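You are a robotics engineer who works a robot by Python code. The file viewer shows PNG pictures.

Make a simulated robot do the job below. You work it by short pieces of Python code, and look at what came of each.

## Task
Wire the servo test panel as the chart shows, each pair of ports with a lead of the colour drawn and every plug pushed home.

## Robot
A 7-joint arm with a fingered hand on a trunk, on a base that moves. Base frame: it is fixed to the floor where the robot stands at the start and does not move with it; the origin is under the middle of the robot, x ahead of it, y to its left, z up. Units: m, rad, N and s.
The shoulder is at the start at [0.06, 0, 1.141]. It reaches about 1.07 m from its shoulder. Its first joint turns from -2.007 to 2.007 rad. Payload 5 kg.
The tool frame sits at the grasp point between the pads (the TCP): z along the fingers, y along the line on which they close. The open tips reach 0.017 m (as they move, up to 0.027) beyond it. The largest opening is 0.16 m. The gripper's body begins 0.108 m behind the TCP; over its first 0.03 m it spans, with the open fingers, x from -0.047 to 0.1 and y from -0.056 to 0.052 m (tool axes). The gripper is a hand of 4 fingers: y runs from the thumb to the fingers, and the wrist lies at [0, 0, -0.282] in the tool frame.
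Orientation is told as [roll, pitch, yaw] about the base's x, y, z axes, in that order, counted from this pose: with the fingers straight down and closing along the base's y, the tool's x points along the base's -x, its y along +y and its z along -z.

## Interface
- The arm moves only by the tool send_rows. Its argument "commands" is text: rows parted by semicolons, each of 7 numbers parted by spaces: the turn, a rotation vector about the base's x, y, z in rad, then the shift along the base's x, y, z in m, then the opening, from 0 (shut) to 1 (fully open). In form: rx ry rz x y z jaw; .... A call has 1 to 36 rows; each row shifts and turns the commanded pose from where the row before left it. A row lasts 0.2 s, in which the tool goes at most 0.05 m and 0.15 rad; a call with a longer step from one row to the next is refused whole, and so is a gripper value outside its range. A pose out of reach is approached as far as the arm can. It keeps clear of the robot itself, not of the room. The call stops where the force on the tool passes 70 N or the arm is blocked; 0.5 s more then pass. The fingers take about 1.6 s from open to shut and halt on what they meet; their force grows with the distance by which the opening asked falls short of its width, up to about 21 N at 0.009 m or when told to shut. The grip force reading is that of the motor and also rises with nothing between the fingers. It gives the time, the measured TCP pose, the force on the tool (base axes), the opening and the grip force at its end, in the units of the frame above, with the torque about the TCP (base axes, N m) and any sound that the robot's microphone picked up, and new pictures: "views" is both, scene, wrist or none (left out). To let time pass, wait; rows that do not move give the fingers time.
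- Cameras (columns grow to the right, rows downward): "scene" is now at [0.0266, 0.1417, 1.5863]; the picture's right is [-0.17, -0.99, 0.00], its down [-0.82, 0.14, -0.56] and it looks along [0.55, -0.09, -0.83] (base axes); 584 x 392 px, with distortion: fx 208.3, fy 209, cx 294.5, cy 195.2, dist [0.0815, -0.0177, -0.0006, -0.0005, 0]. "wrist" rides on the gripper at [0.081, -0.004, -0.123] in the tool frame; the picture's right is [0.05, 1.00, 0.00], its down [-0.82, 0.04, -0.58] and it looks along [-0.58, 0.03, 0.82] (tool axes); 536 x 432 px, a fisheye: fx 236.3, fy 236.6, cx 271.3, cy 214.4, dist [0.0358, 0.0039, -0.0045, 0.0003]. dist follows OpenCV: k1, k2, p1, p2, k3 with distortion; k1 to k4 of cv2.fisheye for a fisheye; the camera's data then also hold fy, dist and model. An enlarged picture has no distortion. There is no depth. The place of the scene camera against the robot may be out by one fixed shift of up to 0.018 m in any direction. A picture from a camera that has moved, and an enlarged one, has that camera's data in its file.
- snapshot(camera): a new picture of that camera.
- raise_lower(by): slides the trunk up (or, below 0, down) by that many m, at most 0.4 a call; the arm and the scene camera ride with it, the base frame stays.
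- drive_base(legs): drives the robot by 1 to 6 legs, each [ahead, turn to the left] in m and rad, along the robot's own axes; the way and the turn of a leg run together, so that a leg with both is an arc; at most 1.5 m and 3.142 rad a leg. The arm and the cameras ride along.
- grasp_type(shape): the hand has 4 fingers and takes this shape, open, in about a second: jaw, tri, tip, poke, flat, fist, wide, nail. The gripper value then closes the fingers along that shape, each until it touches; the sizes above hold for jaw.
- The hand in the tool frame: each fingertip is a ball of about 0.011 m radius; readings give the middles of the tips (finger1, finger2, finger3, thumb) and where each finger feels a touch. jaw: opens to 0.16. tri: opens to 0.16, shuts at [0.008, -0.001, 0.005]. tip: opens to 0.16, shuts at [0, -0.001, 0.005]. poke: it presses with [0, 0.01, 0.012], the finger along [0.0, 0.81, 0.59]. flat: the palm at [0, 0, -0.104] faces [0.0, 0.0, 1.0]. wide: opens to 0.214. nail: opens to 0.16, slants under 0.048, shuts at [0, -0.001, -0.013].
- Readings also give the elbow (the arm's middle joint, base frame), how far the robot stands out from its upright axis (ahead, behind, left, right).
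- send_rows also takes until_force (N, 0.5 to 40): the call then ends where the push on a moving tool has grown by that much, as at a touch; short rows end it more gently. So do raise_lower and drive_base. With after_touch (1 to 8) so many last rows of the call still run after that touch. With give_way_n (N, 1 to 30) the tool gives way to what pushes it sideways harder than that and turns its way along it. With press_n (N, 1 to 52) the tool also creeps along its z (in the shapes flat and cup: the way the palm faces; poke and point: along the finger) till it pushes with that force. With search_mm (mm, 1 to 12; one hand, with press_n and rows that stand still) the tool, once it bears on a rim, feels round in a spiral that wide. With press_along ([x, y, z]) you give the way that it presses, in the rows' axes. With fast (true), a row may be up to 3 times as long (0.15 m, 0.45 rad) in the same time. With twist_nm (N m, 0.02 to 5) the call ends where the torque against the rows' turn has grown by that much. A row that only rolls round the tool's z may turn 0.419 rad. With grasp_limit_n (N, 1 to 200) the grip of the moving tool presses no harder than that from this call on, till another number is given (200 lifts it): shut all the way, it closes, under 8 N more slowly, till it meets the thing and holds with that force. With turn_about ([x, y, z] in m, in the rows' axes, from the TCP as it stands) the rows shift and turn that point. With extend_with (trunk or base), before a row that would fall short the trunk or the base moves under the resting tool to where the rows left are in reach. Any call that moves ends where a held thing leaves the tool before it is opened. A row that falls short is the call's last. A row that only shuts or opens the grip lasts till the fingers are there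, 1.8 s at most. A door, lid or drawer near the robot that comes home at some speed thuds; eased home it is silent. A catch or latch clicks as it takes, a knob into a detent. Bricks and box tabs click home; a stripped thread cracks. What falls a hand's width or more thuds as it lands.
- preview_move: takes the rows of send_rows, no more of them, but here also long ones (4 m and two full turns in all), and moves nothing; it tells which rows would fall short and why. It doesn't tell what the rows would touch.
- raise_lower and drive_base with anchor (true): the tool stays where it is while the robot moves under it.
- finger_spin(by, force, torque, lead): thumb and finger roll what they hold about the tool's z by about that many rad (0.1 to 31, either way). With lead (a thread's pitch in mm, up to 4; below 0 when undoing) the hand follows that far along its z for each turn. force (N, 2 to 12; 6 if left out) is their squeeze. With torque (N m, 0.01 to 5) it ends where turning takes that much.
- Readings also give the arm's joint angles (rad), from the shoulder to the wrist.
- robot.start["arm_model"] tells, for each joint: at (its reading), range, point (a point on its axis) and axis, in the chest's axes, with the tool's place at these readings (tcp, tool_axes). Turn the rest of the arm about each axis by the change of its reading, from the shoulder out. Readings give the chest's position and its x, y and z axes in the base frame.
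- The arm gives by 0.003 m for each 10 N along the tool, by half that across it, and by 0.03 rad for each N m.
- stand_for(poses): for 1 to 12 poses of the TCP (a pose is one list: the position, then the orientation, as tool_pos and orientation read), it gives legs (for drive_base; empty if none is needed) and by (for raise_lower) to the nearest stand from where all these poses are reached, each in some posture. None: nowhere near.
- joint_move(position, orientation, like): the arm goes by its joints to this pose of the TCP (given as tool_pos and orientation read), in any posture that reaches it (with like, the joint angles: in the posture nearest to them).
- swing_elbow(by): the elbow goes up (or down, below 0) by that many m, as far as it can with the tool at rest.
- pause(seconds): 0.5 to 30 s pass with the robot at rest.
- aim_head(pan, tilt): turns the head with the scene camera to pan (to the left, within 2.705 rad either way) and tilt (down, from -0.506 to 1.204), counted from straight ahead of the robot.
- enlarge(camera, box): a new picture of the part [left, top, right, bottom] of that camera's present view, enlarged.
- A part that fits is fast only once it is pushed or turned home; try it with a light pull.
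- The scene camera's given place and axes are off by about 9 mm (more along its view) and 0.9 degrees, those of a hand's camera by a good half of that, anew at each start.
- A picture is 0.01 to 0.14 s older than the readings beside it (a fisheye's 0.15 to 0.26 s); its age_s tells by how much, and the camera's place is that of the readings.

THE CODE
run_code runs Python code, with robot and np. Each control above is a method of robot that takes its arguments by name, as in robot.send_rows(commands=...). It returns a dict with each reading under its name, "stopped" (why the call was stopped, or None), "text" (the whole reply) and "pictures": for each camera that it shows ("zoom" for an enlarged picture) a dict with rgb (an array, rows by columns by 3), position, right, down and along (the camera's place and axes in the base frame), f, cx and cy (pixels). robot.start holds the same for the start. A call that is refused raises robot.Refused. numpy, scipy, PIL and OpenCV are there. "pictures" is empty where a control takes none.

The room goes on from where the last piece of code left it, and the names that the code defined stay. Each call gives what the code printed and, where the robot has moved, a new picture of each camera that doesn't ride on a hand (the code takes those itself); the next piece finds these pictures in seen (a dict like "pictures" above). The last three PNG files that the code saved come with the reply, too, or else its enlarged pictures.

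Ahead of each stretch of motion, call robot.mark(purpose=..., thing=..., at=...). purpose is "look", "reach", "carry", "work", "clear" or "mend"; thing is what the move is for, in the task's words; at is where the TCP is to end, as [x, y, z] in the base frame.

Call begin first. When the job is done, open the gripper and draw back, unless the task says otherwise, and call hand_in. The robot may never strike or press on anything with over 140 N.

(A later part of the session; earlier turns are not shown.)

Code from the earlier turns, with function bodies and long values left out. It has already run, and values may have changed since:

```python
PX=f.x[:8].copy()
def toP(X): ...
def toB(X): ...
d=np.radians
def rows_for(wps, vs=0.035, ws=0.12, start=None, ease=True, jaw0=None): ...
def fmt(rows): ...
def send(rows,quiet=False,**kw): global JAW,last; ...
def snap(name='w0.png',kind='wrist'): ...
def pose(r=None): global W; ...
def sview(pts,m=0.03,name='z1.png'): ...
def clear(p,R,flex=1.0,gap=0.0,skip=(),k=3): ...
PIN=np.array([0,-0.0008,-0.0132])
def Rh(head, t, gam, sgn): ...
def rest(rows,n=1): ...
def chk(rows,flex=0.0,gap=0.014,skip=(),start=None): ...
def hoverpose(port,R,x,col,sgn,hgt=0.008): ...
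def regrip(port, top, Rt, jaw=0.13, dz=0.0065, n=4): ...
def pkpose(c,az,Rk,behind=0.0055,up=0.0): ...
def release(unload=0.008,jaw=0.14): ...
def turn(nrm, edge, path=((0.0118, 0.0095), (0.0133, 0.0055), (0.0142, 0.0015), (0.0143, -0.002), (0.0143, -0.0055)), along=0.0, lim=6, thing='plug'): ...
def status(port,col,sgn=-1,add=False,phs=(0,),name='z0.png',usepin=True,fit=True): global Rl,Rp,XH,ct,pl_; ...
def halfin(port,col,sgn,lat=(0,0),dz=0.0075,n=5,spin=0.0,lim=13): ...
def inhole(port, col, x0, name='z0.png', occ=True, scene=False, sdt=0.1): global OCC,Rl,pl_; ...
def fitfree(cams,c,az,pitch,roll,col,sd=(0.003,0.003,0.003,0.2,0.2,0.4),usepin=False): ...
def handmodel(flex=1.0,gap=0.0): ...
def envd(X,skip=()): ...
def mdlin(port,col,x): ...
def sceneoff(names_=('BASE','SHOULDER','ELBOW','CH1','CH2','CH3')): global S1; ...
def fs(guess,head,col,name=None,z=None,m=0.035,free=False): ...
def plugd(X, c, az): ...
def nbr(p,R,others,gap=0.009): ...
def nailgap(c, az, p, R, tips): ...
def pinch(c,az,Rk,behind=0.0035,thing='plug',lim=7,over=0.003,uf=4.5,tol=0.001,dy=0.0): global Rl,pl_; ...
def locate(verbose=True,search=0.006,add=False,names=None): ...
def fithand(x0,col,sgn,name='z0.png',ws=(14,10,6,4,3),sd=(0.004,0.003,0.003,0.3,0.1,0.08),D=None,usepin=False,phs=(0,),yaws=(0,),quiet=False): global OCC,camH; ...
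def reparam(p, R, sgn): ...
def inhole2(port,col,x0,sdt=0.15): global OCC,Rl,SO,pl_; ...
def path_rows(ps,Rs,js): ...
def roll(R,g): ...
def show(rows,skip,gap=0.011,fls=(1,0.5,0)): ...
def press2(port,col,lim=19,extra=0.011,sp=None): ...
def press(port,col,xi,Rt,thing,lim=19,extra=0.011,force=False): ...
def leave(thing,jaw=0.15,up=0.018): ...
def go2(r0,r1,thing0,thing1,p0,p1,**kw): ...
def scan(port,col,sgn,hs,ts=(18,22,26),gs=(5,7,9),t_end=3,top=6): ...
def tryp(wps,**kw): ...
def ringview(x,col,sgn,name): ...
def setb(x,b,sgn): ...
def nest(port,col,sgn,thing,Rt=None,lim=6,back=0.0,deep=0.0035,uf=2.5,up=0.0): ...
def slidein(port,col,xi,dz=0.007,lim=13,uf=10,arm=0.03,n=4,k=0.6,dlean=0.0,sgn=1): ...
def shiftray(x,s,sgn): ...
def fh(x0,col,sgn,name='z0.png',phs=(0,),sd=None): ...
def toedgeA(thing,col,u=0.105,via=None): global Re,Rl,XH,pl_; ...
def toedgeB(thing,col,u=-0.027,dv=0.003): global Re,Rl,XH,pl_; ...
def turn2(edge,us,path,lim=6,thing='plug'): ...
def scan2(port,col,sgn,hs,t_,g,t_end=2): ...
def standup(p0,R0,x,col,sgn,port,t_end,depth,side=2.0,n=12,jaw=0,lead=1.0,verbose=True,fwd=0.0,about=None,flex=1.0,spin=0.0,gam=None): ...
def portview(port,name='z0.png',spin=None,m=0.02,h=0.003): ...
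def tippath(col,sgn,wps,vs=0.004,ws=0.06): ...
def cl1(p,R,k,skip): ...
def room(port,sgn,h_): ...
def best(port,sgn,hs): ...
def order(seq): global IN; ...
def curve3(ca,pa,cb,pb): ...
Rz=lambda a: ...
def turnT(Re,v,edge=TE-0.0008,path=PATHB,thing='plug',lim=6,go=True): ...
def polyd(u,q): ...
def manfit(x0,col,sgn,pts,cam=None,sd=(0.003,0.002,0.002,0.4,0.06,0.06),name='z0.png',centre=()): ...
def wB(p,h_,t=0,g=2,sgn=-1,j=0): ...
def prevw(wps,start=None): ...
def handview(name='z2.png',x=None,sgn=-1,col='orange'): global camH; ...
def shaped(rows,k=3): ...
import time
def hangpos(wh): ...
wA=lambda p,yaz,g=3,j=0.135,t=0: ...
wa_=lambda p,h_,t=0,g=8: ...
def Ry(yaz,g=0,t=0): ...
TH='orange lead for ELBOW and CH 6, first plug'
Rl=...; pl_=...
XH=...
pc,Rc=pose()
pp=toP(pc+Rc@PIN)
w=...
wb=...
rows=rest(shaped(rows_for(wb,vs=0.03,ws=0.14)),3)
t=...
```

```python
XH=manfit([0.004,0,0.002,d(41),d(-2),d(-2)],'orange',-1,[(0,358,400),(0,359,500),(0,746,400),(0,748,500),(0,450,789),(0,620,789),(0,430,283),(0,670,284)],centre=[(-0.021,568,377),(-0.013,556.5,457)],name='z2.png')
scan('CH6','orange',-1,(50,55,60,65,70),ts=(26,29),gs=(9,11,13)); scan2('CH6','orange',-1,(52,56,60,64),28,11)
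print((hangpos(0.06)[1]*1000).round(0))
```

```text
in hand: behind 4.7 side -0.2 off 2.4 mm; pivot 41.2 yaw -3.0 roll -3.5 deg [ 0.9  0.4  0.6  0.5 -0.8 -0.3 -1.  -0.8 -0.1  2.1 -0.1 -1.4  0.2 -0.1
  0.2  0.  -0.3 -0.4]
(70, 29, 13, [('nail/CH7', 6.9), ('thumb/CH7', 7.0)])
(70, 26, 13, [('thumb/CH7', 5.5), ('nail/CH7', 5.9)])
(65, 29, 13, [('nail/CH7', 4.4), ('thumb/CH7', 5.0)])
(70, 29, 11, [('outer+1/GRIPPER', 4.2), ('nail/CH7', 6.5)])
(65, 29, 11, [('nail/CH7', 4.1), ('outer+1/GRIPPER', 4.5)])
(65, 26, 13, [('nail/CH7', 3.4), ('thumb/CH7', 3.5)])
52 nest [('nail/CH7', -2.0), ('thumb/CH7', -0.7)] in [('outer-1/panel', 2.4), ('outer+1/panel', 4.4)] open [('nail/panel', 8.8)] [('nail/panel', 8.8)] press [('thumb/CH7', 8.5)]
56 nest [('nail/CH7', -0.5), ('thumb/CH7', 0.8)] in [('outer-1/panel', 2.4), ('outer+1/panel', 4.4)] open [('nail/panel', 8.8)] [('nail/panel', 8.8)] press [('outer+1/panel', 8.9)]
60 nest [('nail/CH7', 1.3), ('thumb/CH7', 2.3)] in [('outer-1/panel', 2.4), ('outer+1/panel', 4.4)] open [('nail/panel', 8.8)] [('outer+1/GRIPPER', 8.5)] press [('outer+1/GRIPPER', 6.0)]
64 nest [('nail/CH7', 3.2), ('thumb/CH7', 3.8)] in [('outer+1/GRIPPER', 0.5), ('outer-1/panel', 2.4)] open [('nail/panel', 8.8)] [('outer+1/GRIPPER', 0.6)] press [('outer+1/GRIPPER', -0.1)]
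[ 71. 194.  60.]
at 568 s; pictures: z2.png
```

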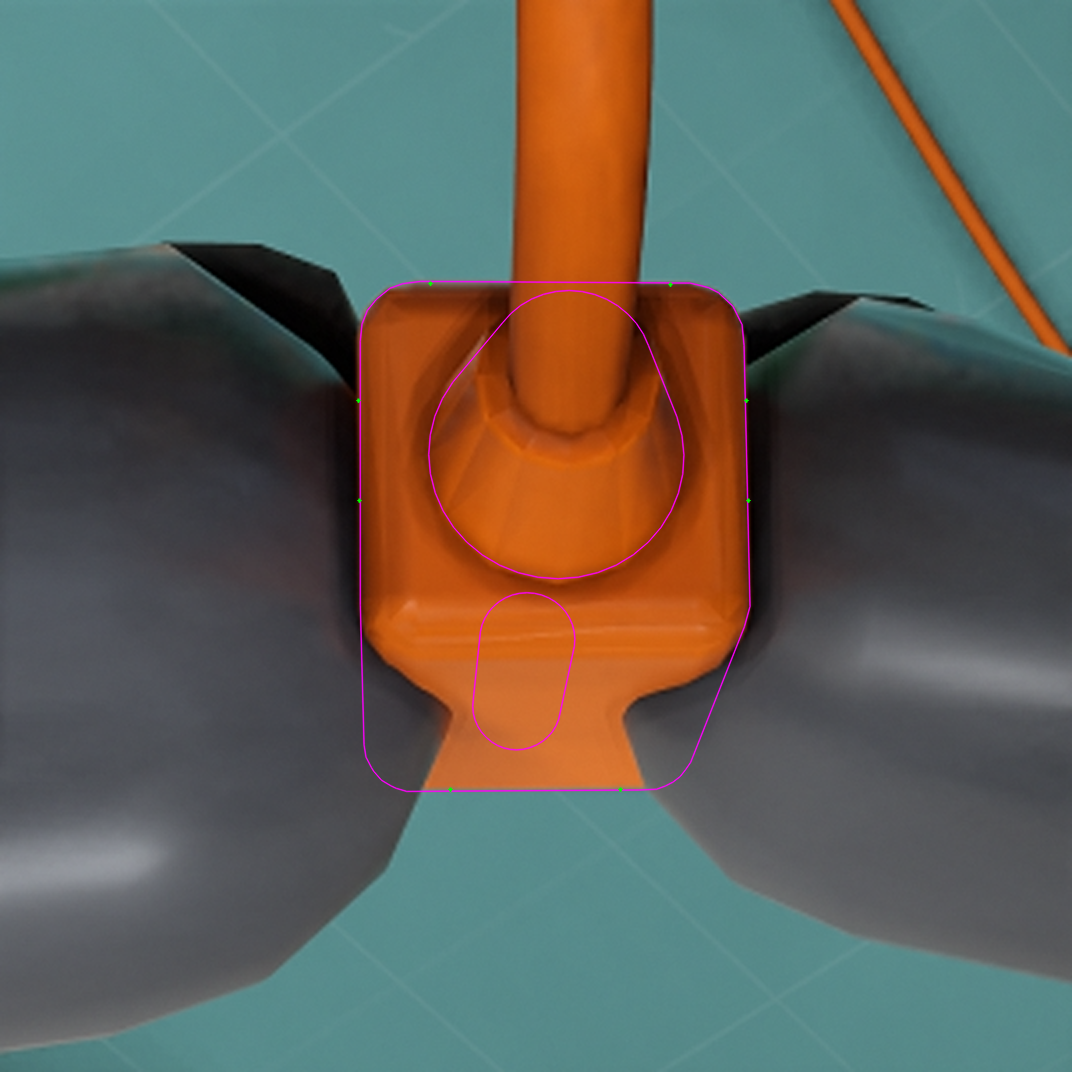

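```python
print((hangpos(0.06)[1]*1000).round(0))
Rt=Rh(63,28,11,-1); ph=hoverpose('CH6',Rt,XH,'orange',-1,0.014)
wc=[wB([0.076,0.185,0.385],51,g=6),wB([0.079,0.163,0.35],53,g=6),wB([0.083,0.125,0.29],56,3,g=7),wB([0.092,0.068,0.19],60,12,g=9),wB([0.103,0.02,0.10],63,23,g=10),(ph,Rt,0)]
rows=tryp(wc,vs=0.022); chk(rows,flex=1,gap=0); send(rows,grasp_limit_n=8)
status('CH6','orange',-1,fit=False); portview('CH6',m=0.025); handview('z2.png'); S1=robot.snapshot(camera='scene')['pictures']['scene']; cam=sview([toB([0.0,0.2,0]),toB([0.15,-0.06,0.06]),toB([-0.03,-0.05,0.0])],0.03,name='z1.png')
```

```text
[ 71. 193.  60.]
24 every row is in reach

n 24 clear [('nail/CH7', 6.8), ('nail/CH7', 8.2), ('nail/CH7', 21.3)] end nail/CH7 6.8
stop:  | t 573.1 TCP [0.1054 0.0041 0.0302] F [-0.2 -0.   1. ] M [-0.02  0.05  0.01] gap 0.0027 grip 8.1 q [ 0.02  0.9   0.54  1.52 -1.26  1.62 -2.81]
   mean force: [-0.1, -0.22, 0.73] | touch: [-, [-0.0012, 0.0039, -0.0068], -, [-0.001, -0.0079, -0.0075]]
rings 12 shift [-0.1 -2.8  0.2] rot [-0.3  3.3 -0.8] rms 0.47
tip centre - hole (mm) [-2.75 -2.81 13.68] axis [ 0.044  0.376 -0.926] off vertical 22.2 [('nail/CH7', 3.4), ('thumb/CH7', 4.6), ('outer+1/GRIPPER', 15.5)]
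at 573 s; pictures: scene, z0.png, z2.png, z1.png
```

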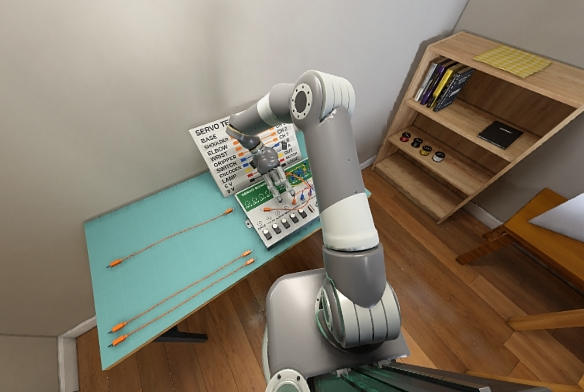

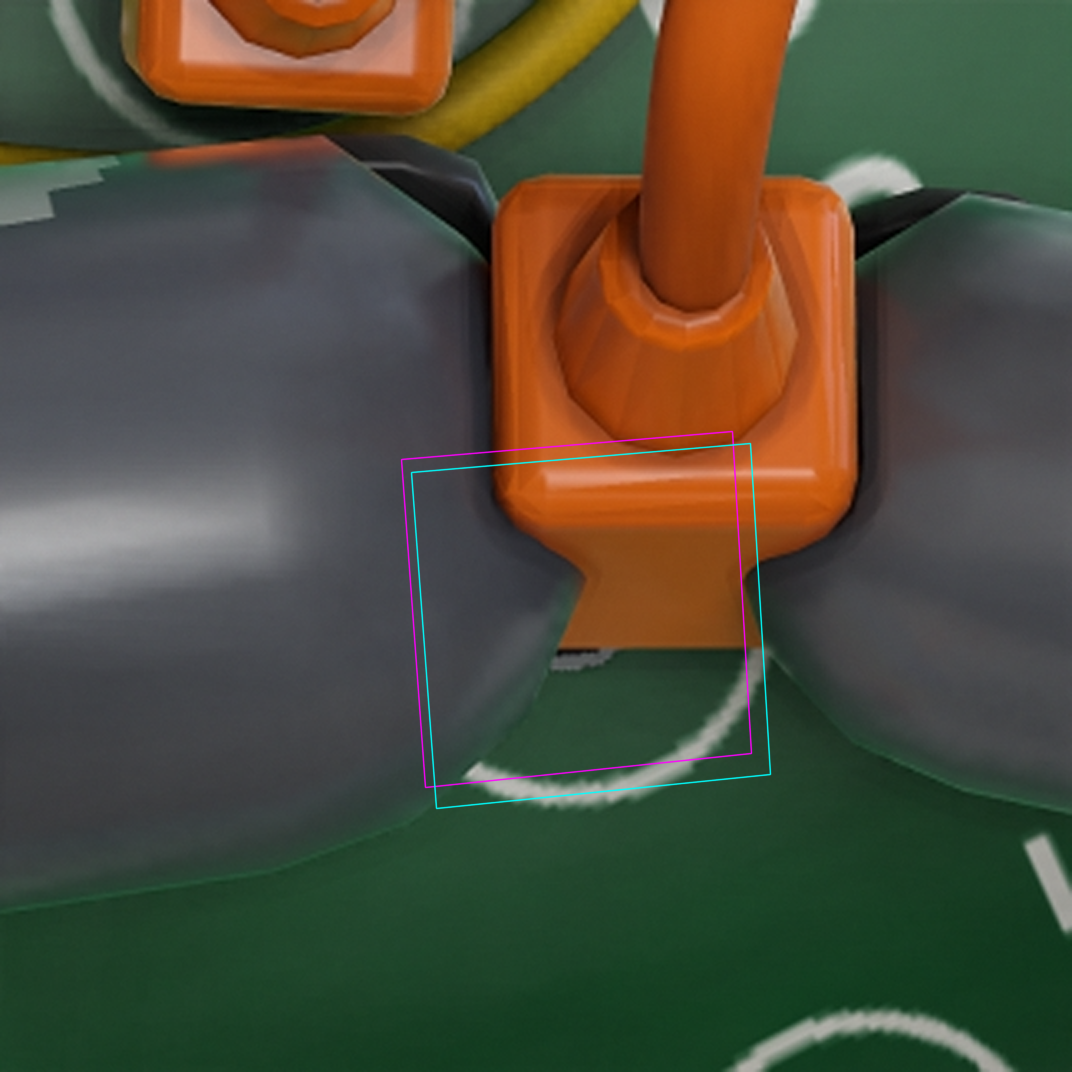

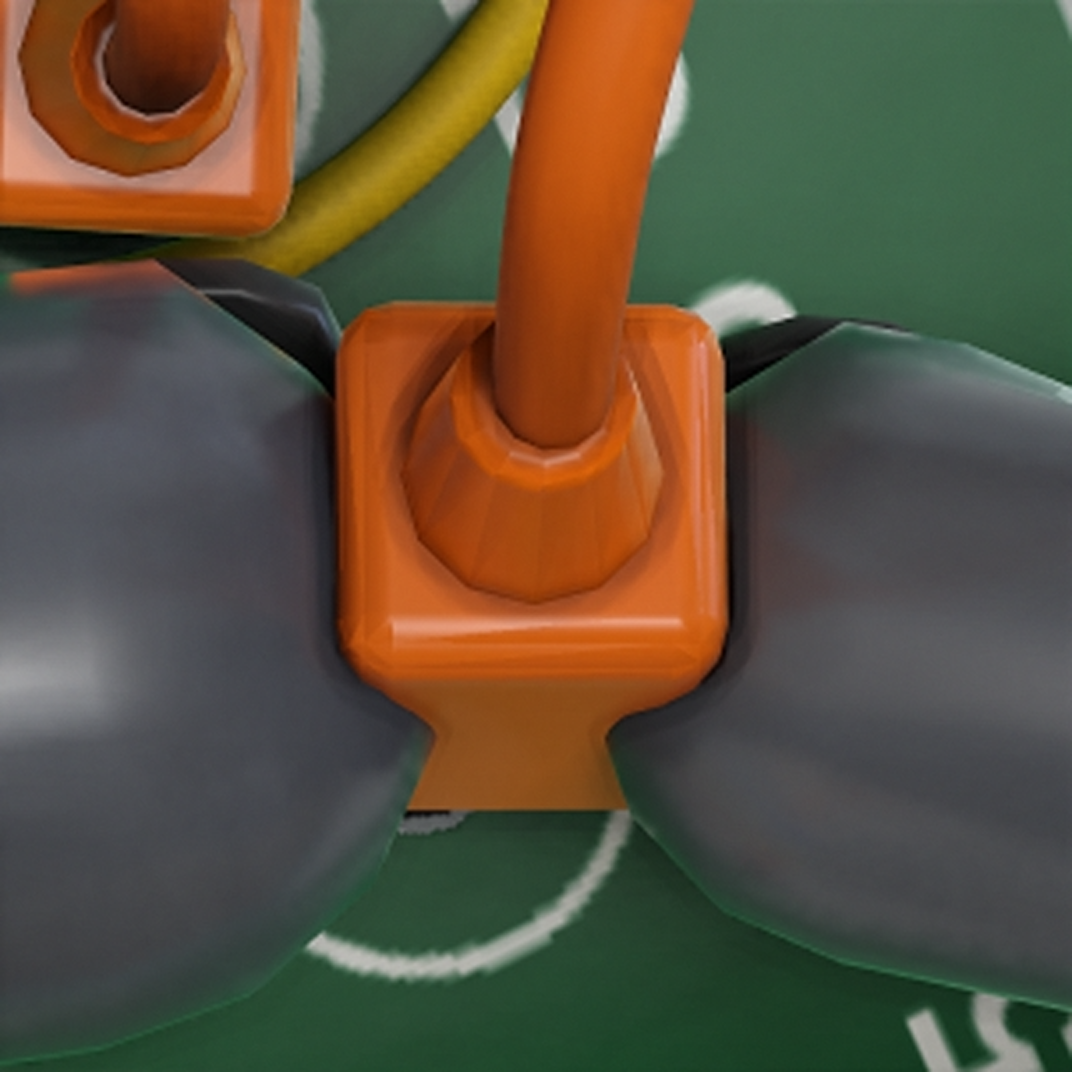

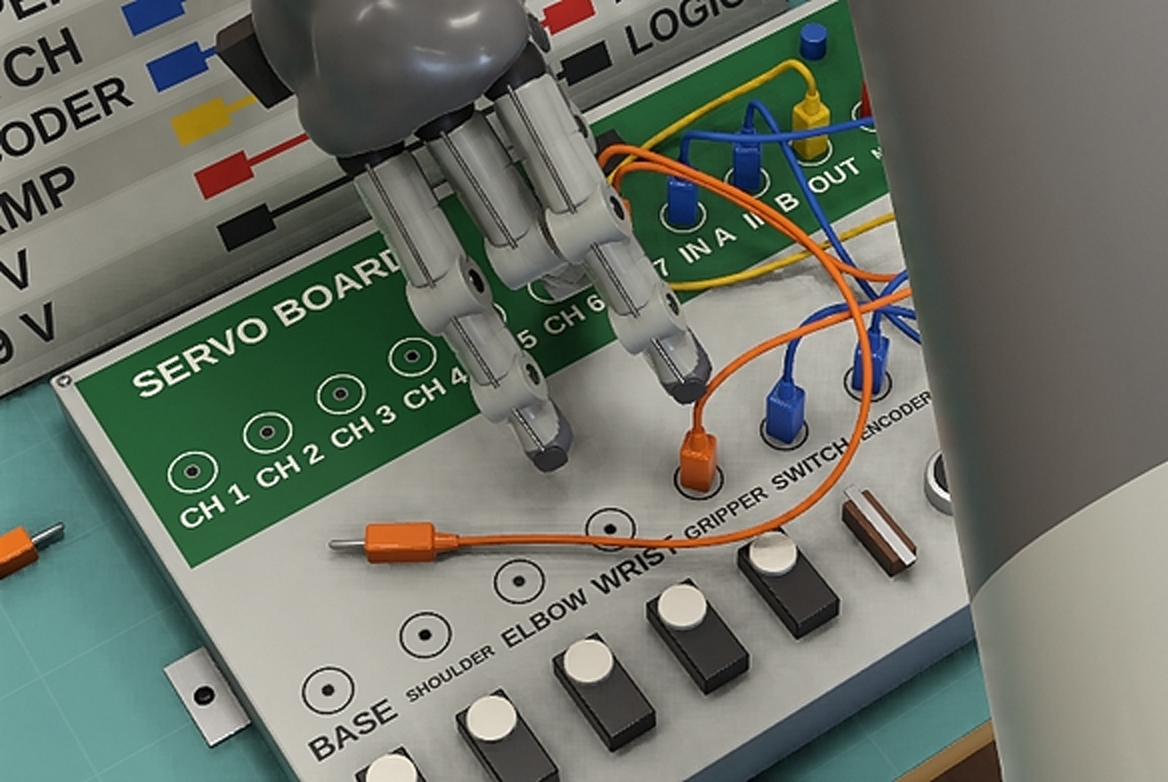

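```python
x=manfit(XH,'orange',-1,[(0,336,400),(0,338,500),(0,724,400),(0,727,500),(0,430,809),(0,610,810),(0,420,302),(0,660,306)],centre=[(-0.021,545,397),(-0.013,534,475)],name='z1.png')
XH=setb(x,0.0044,-1); status('CH6','orange',-1,fit=False); nest('CH6','orange',-1,TH,lim=5); handview('z2.png')
```

```text
in hand: behind 4.8 side -0.5 off 2.5 mm; pivot 41.1 yaw -2.9 roll -3.1 deg [ 1.4 -0.   0.4  1.1 -0.8 -0.3 -0.9 -1.4 -0.   1.7  0.1 -0.6  0.  -0.2
  0.  -0.   0.   0.1]
set [ 4.4 -0.6  2.4]
rings 12 shift [-0.1 -2.8  0.2] rot [-0.3  3.4 -0.8] rms 0.47
tip centre - hole (mm) [-2.48 -3.   13.98] axis [ 0.044  0.377 -0.925] off vertical 22.3 [('nail/CH7', 3.4), ('thumb/CH7', 4.6), ('outer+1/GRIPPER', 15.5)]
stop: stopped in row 3: the force on the tool changed by as much as was aske | t 574.2 TCP [0.1077 0.0062 0.0263] F [0.2 0.  0.5] M [-0.03  0.03  0.02] gap 0.0027 grip 5.6 q [ 0.01  0.91  0.54  1.51 -1.27  1.62 -2.81]
   touch: [-, [-0.0011, 0.0038, -0.0095], -, [-0.0007, -0.0072, -0.0089]]
rings 11 shift [-0.6 -1.9 -0.5] rot [-1.9  2.  -0.3] rms 0.37
tip centre - hole (mm) [-0.14 -1.15  9.8 ] axis [ 0.043  0.377 -0.925] off vertical 22.3 [('nail/CH7', 2.6), ('thumb/CH7', 5.3), ('outer+1/GRIPPER', 12.4)]
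at 574 s; pictures: scene, z1.png, z0.png, z2.png
```

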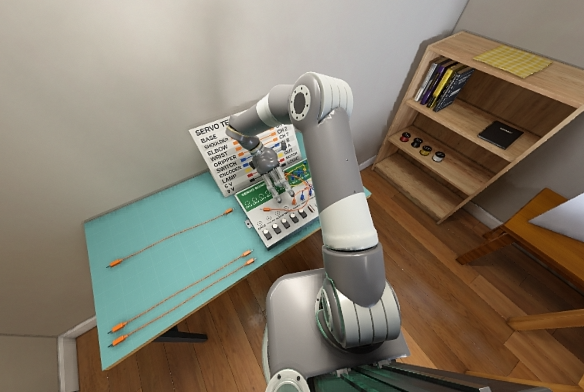

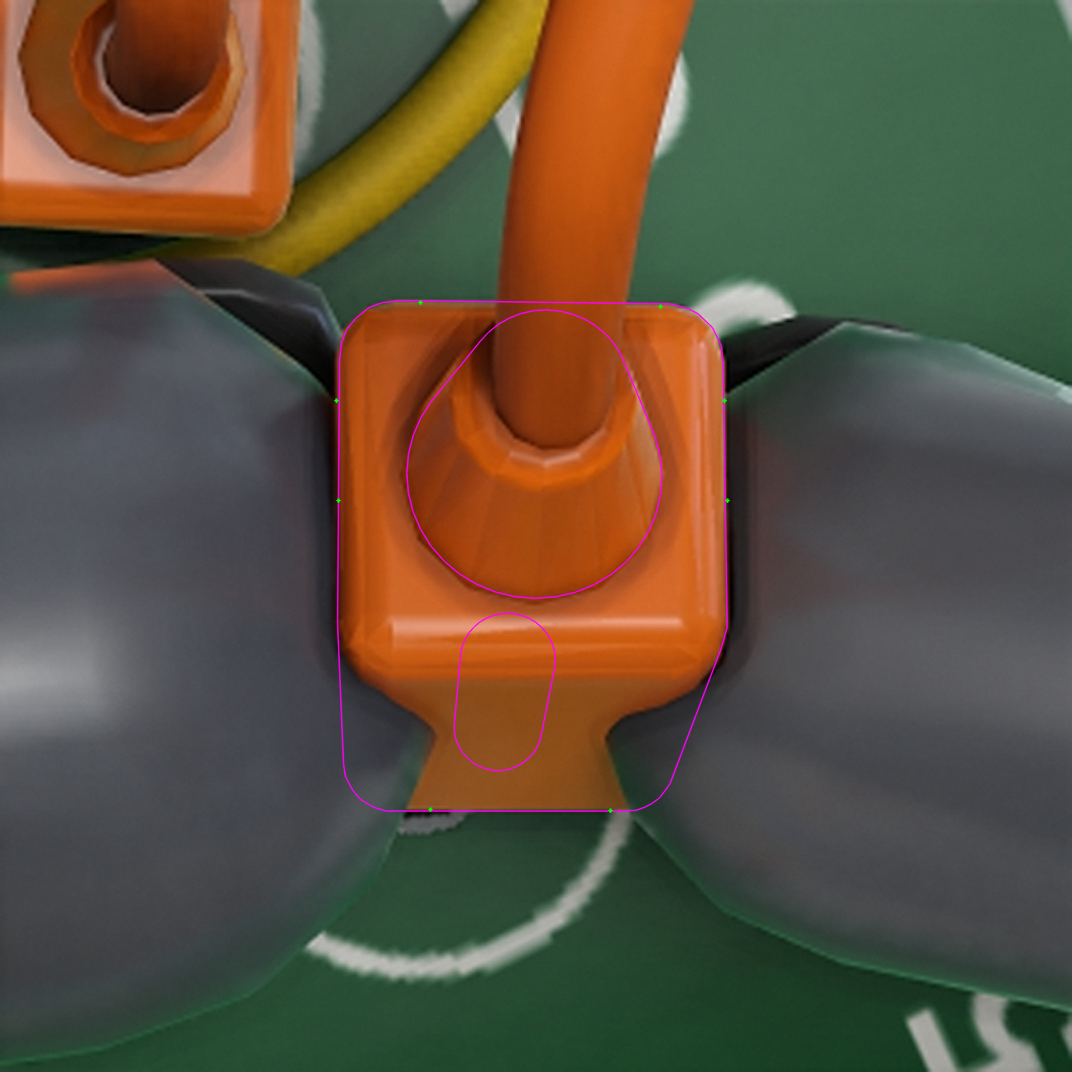

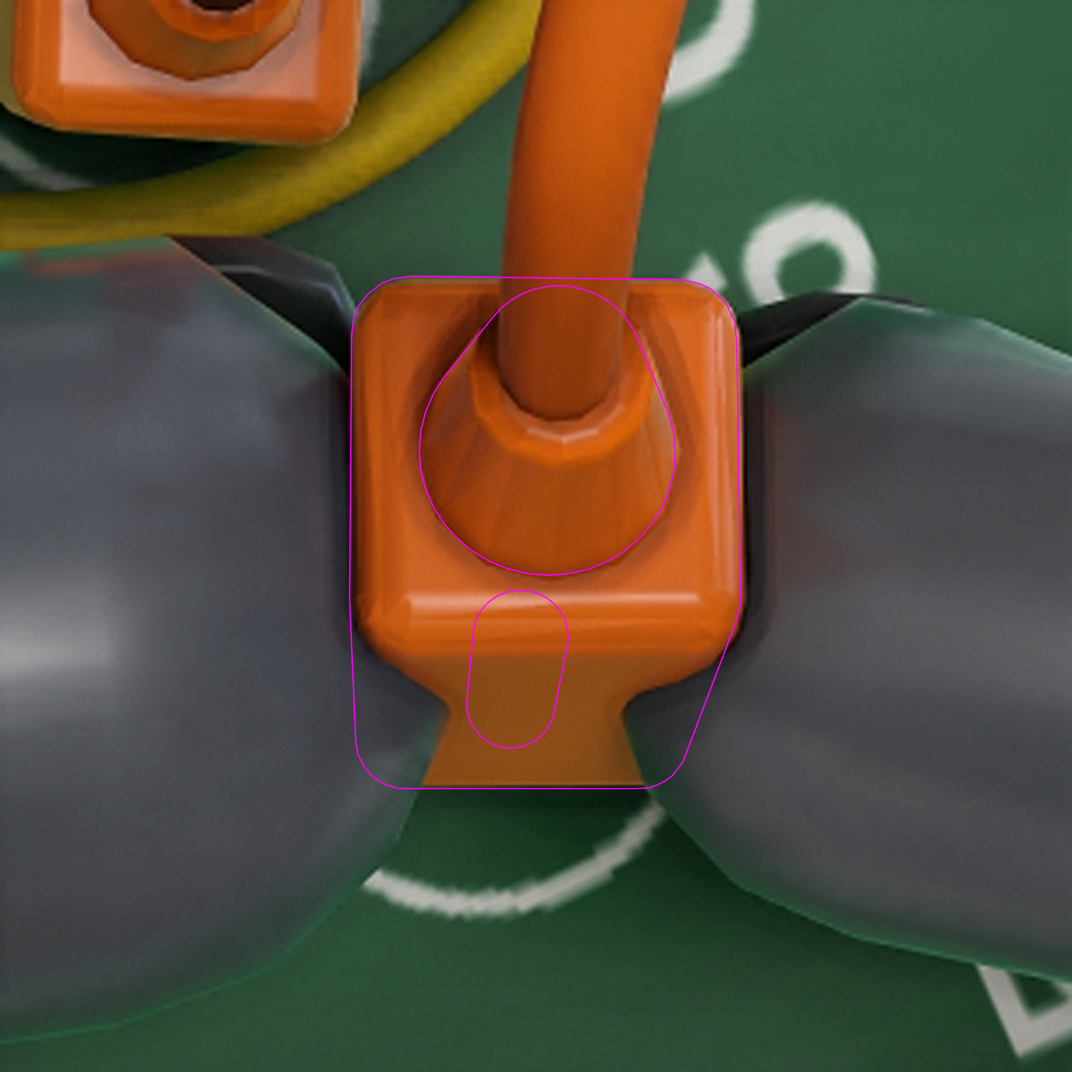

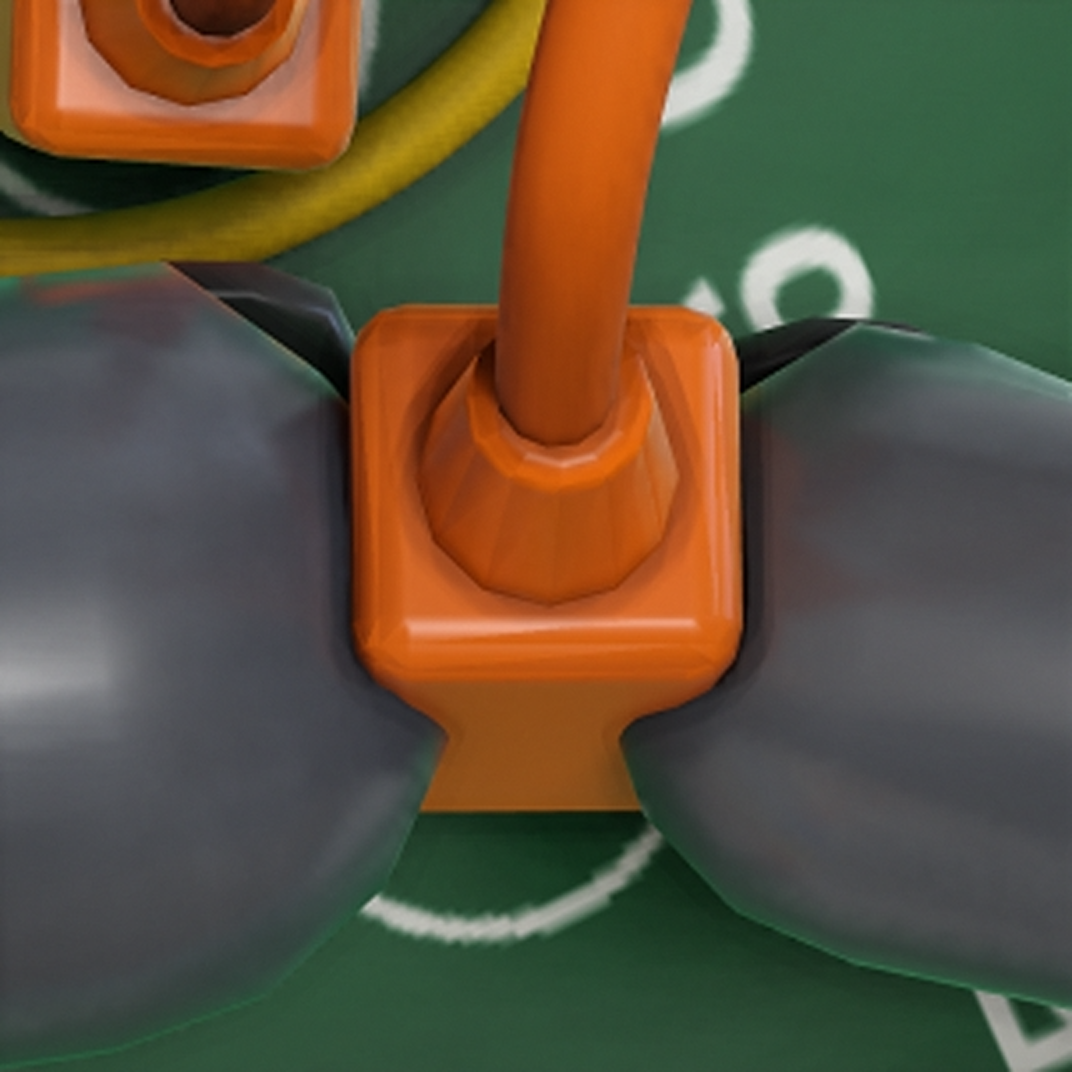

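```python
print(clear(pl_,Rl,skip=('CH6',),k=8)); nest('CH6','orange',-1,TH,lim=5,uf=2.8); handview('z2.png')
```

```text
[('nail/CH7', np.float64(2.6)), ('thumb/CH7', np.float64(5.3)), ('outer+1/GRIPPER', np.float64(12.4)), ('finger/CH7', np.float64(16.7)), ('outer-1/panel', np.float64(17.4)), ('nail/panel', np.float64(21.0)), ('thumb/panel', np.float64(22.4)), ('finger/panel', np.float64(28.8))]
stop: stopped in row 9: the force on the tool changed by as much as was aske | t 576.6 TCP [0.1096 0.0067 0.0147] F [ 0.2 -0.1  1. ] M [ 0.04 -0.   -0.05] gap 0.0032 grip 5.1 q [ 0.    0.93  0.53  1.51 -1.27  1.6  -2.79]
   touch: [-, [0.0002, 0.0055, -0.0095], -, [0.0, -0.0073, -0.0112]]
rings 11 shift [-1.1 -3.   0.9] rot [ 0.8  0.3 -0.4] rms 0.53
tip centre - hole (mm) [ 0.96  0.23 -1.25] axis [ 0.048  0.376 -0.925] off vertical 22.3 [('nail/CH7', 3.4), ('outer+1/GRIPPER', 3.6), ('thumb/CH7', 4.1)]
at 577 s; pictures: scene, z0.png, z2.png
```

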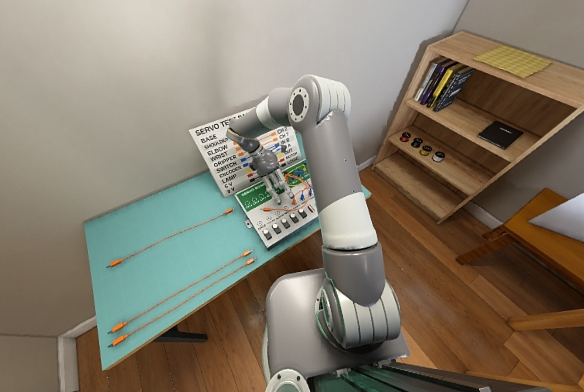

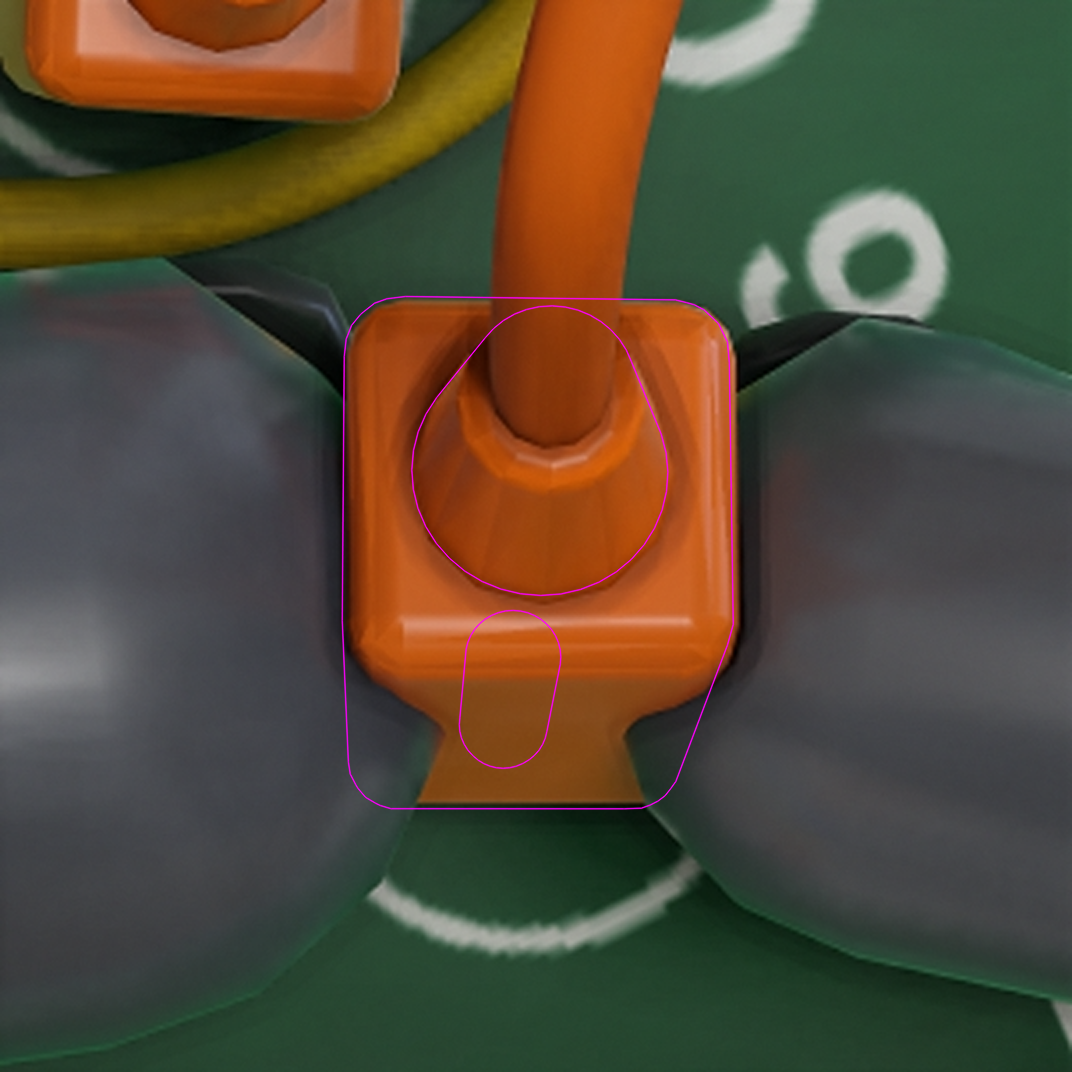

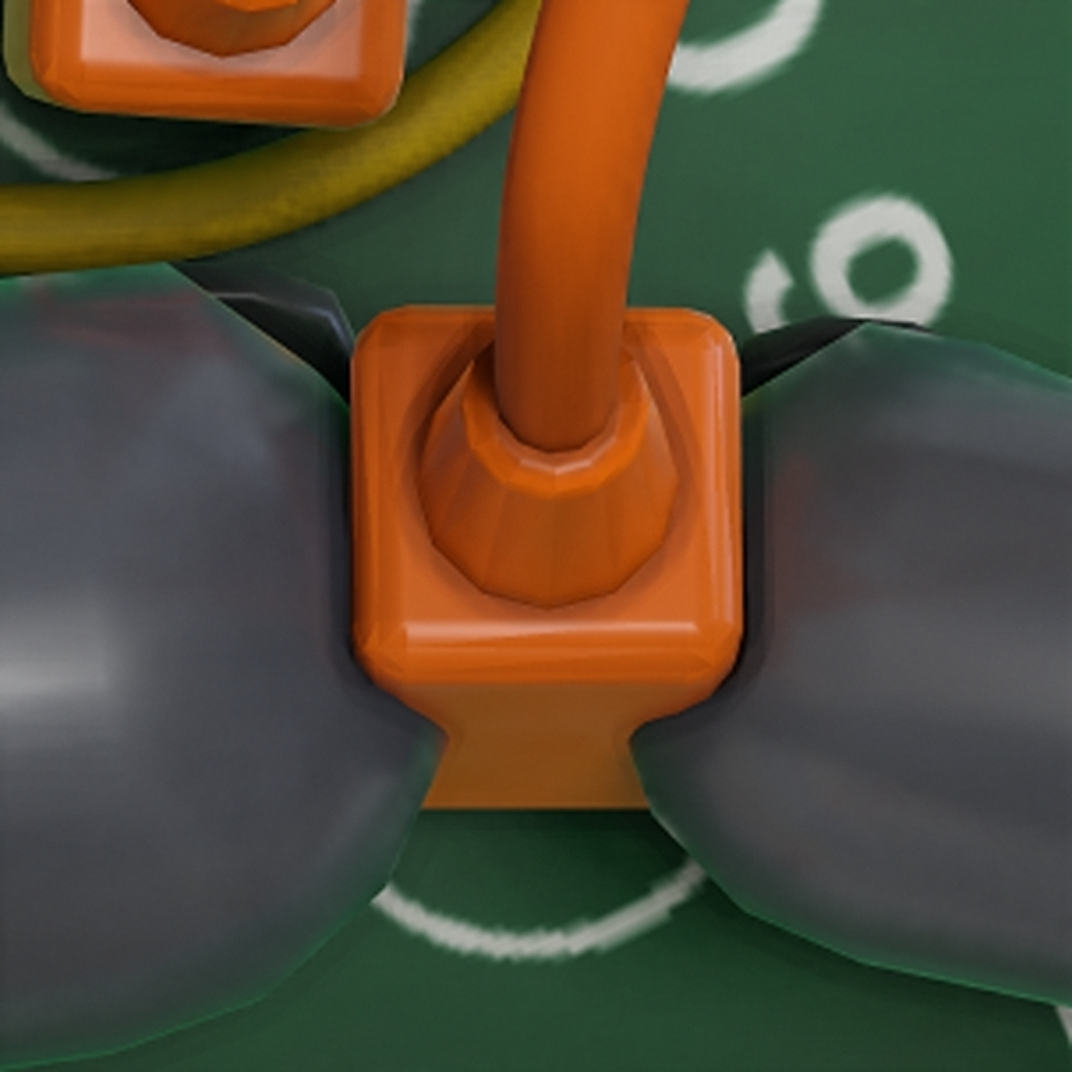

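```python
x=manfit(XH,'orange',-1,[(0,351,400),(0,353,500),(0,740,400),(0,742,500),(0,440,807),(0,630,808),(0,430,305),(0,670,308)],centre=[(-0.021,555.5,406),(-0.013,548,479)],name='z2.png')
XH=setb(x,0.0041,-1); status('CH6','orange',-1,fit=False)
rows,x1=standup(pl_,Rl,XH,'orange',-1,'CH6',2,0.002,gam=5.5,spin=-4)
if standup.worst>1.5:
    robot.mark(purpose='work',thing=TH,at=list(standup.end[0])); send(rest(rows,1),grasp_limit_n=5,until_force=7)
    xi=inhole('CH6','orange',[0.0113,PX[3]+d(59),0,0],sdt=0.15)
```

```text
in hand: behind 4.5 side -0.3 off 2.4 mm; pivot 41.8 yaw -2.1 roll -2.9 deg [ 1.2 -0.3  0.4  0.8 -0.6 -0.1 -0.7 -1.  -0.   1.2  0.3 -0.2  0.   0.1
  0.   0.   0.2  0. ]
set [ 4.1 -0.3  2.3]
rings 11 shift [-1.1 -3.   0.9] rot [ 0.8  0.2 -0.4] rms 0.54
tip centre - hole (mm) [ 0.21  0.18 -0.96] axis [ 0.03   0.373 -0.927] off vertical 22.0 [('nail/CH7', 3.4), ('outer+1/GRIPPER', 3.6), ('thumb/CH7', 4.1)]
pivot by 46 side 1.9 [('nail/CH7', 3.4), ('outer+1/GRIPPER', 1.9), ('outer+1/GRIPPER', 2.1), ('outer+1/GRIPPER', 4.3), ('outer-1/panel', 7.4)] roll 5.5 | 5.5 lower: [('outer-1/panel', 1.9), ('outer+1/panel', 4.0), ('nail/panel', 8.0)] open [('nail/panel', 7.5)] [('nail/panel', 7.5)]
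stop:  | t 579.6 TCP [0.1139 0.0203 0.0144] F [-1.3 -1.  -0.2] M [ 0.02 -0.01  0.02] gap 0.0032 grip 4.8 q [ 0.38  0.84  0.77  1.73 -0.99  1.13 -2.65]
   touch: [-, [-0.0002, 0.0061, -0.0099], -, [0.0009, -0.0068, -0.0126]]
CH6 gap 11.83 mm spin 57 tilt u -0.5 v -2.7 deg n 110 score 84 pinch [ 0.9  1.  26.8]
at 580 s; pictures: scene, z2.png, z0.png
```

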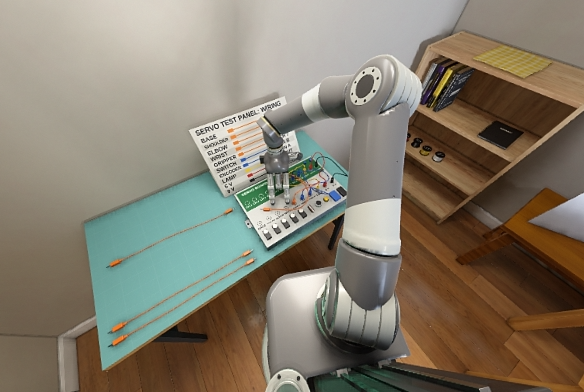

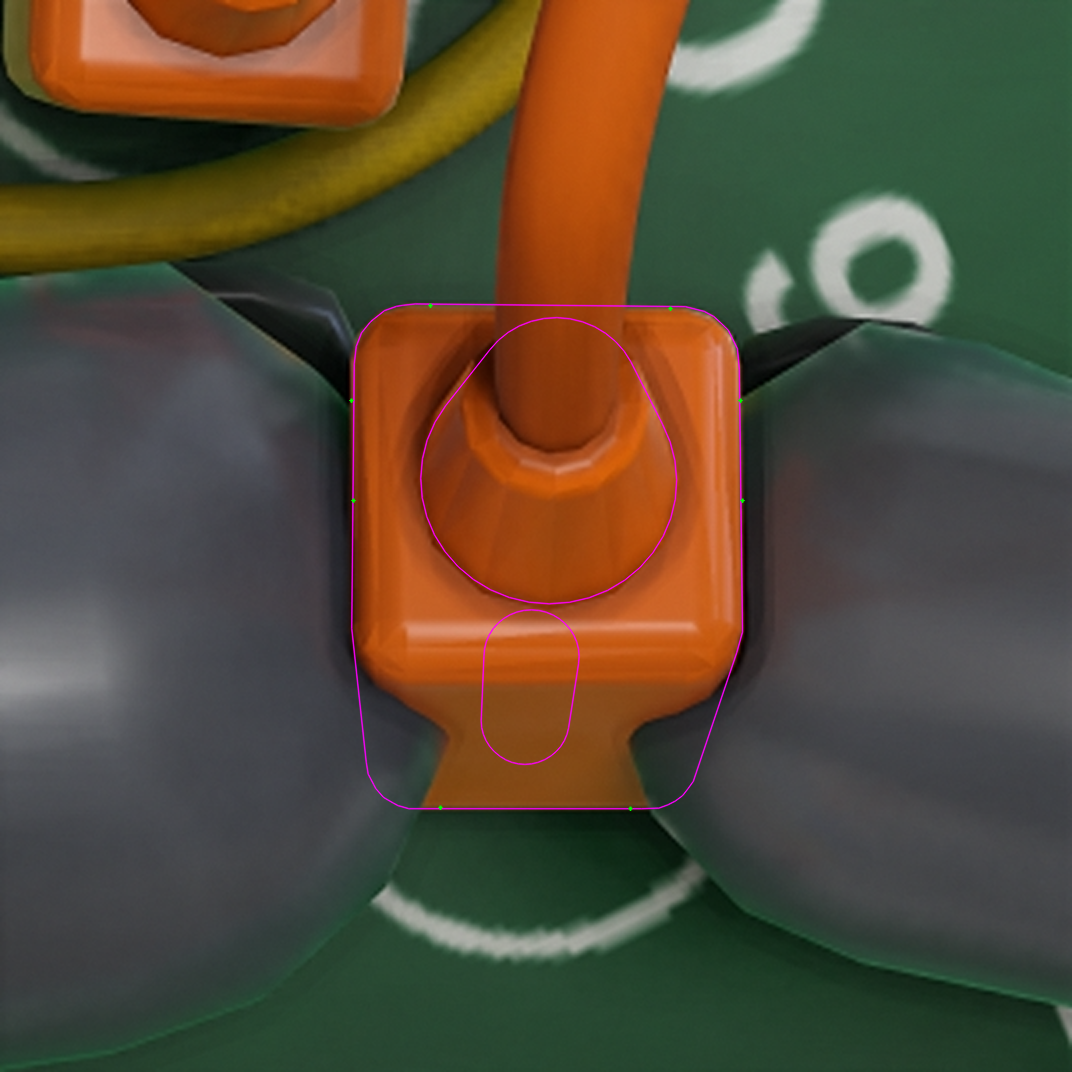

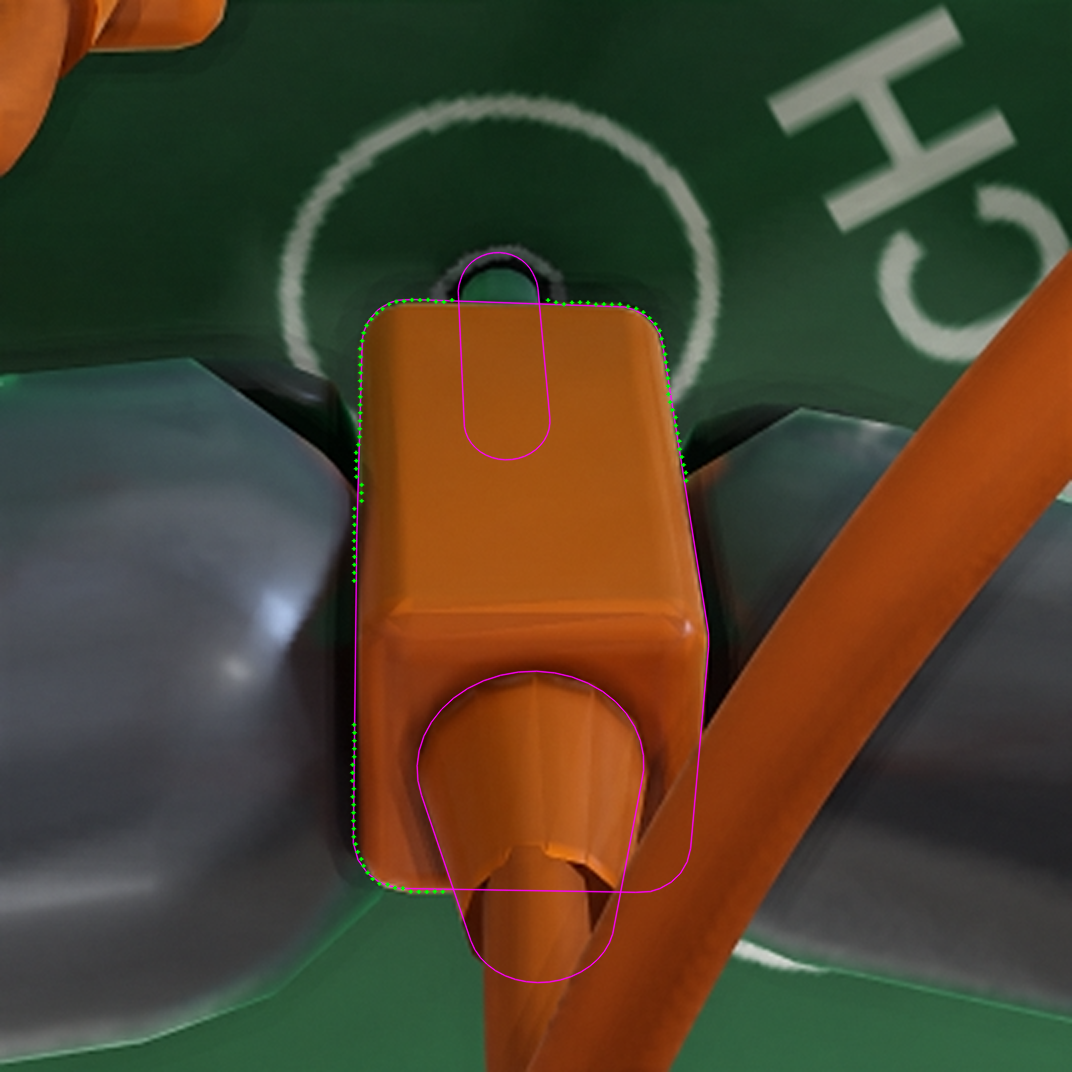

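```python
rows=slidein('CH6','orange',xi,dz=0.0058,sgn=-1,k=0.5,dlean=1); send(rows,grasp_limit_n=13,until_force=10)
xi=inhole('CH6','orange',[0.0068,xi[1],0,0],sdt=0.1,name='z2.png')
if xi[0]<0.0079 and np.hypot(*xi[2:])<d(4): x=press('CH6','orange',xi,Rh(58,0,3,-1),TH)
```

```text
n 5 clear [('outer-1/panel', 1.1), ('outer-1/panel', 2.6), ('outer-1/panel', 4.0)] end outer-1/panel 1.1
lean 1.9 -> 0.9
stop:  | t 580.9 TCP [0.1142 0.0219 0.008 ] F [ 0.1 -1.4  2.9] M [-0.02  0.01  0.04] gap 0.003 grip 12.9 q [ 0.39  0.86  0.78  1.74 -0.99  1.11 -2.64]
   touch: [-, [0.0013, 0.0044, -0.007], -, [0.001, -0.0078, -0.0081]]
CH6 gap 6.96 mm spin 59 tilt u 1.8 v -1.1 deg n 125 score 100 pinch [ 1.7  1.8 21.6]
n 5 clear [('nail/panel', 7.4), ('thumb/CH7', 12.1), ('thumb/CH7', 12.4)] end thumb/CH7 13.5
stop:  | t 582.8 TCP [0.1126 0.0221 0.0254] F [0.4 0.2 0.6] M [-0.01 -0.02 -0.02] gap 0.0223 grip 0.0 q [ 0.41  0.81  0.8   1.78 -0.97  1.08 -2.62]
   mean force: [-0.29, 0.28, 0.12]
CH6 gap 6.71 mm spin 58 tilt u 0.8 v -1.0 deg n 139 score 120 pinch [ 0.2  1.1 38.3]
stop: stopped in row 11: the force on the tool changed by as much as was ask | t 586.2 TCP [0.1143 0.0203 0.0188] F [-1.  -0.   3.6] M [-0.03 -0.02 -0.02] gap 0.0037 grip 21.6 q [ 0.41  0.82  0.79  1.78 -0.98  1.06 -2.6 ]
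   touch: [-, [0.0005, 0.005, -0.0036], -, [0.0003, -0.0069, -0.0036]] | heard: snap
CH6 gap 0.15 mm spin 60 tilt u 1.0 v -1.3 deg n 130 score 93 pinch [ 1.4  0.6 32.2]
['6V', 'MOTOR', '9V', 'LOGIC', 'OUT', 'LAMP', 'INB', 'SWITCH', 'INA', 'ENCODER', 'CH7', 'GRIPPER', 'CH6']
at 586 s; pictures: scene, z2.png, z1.png, z0.png
```

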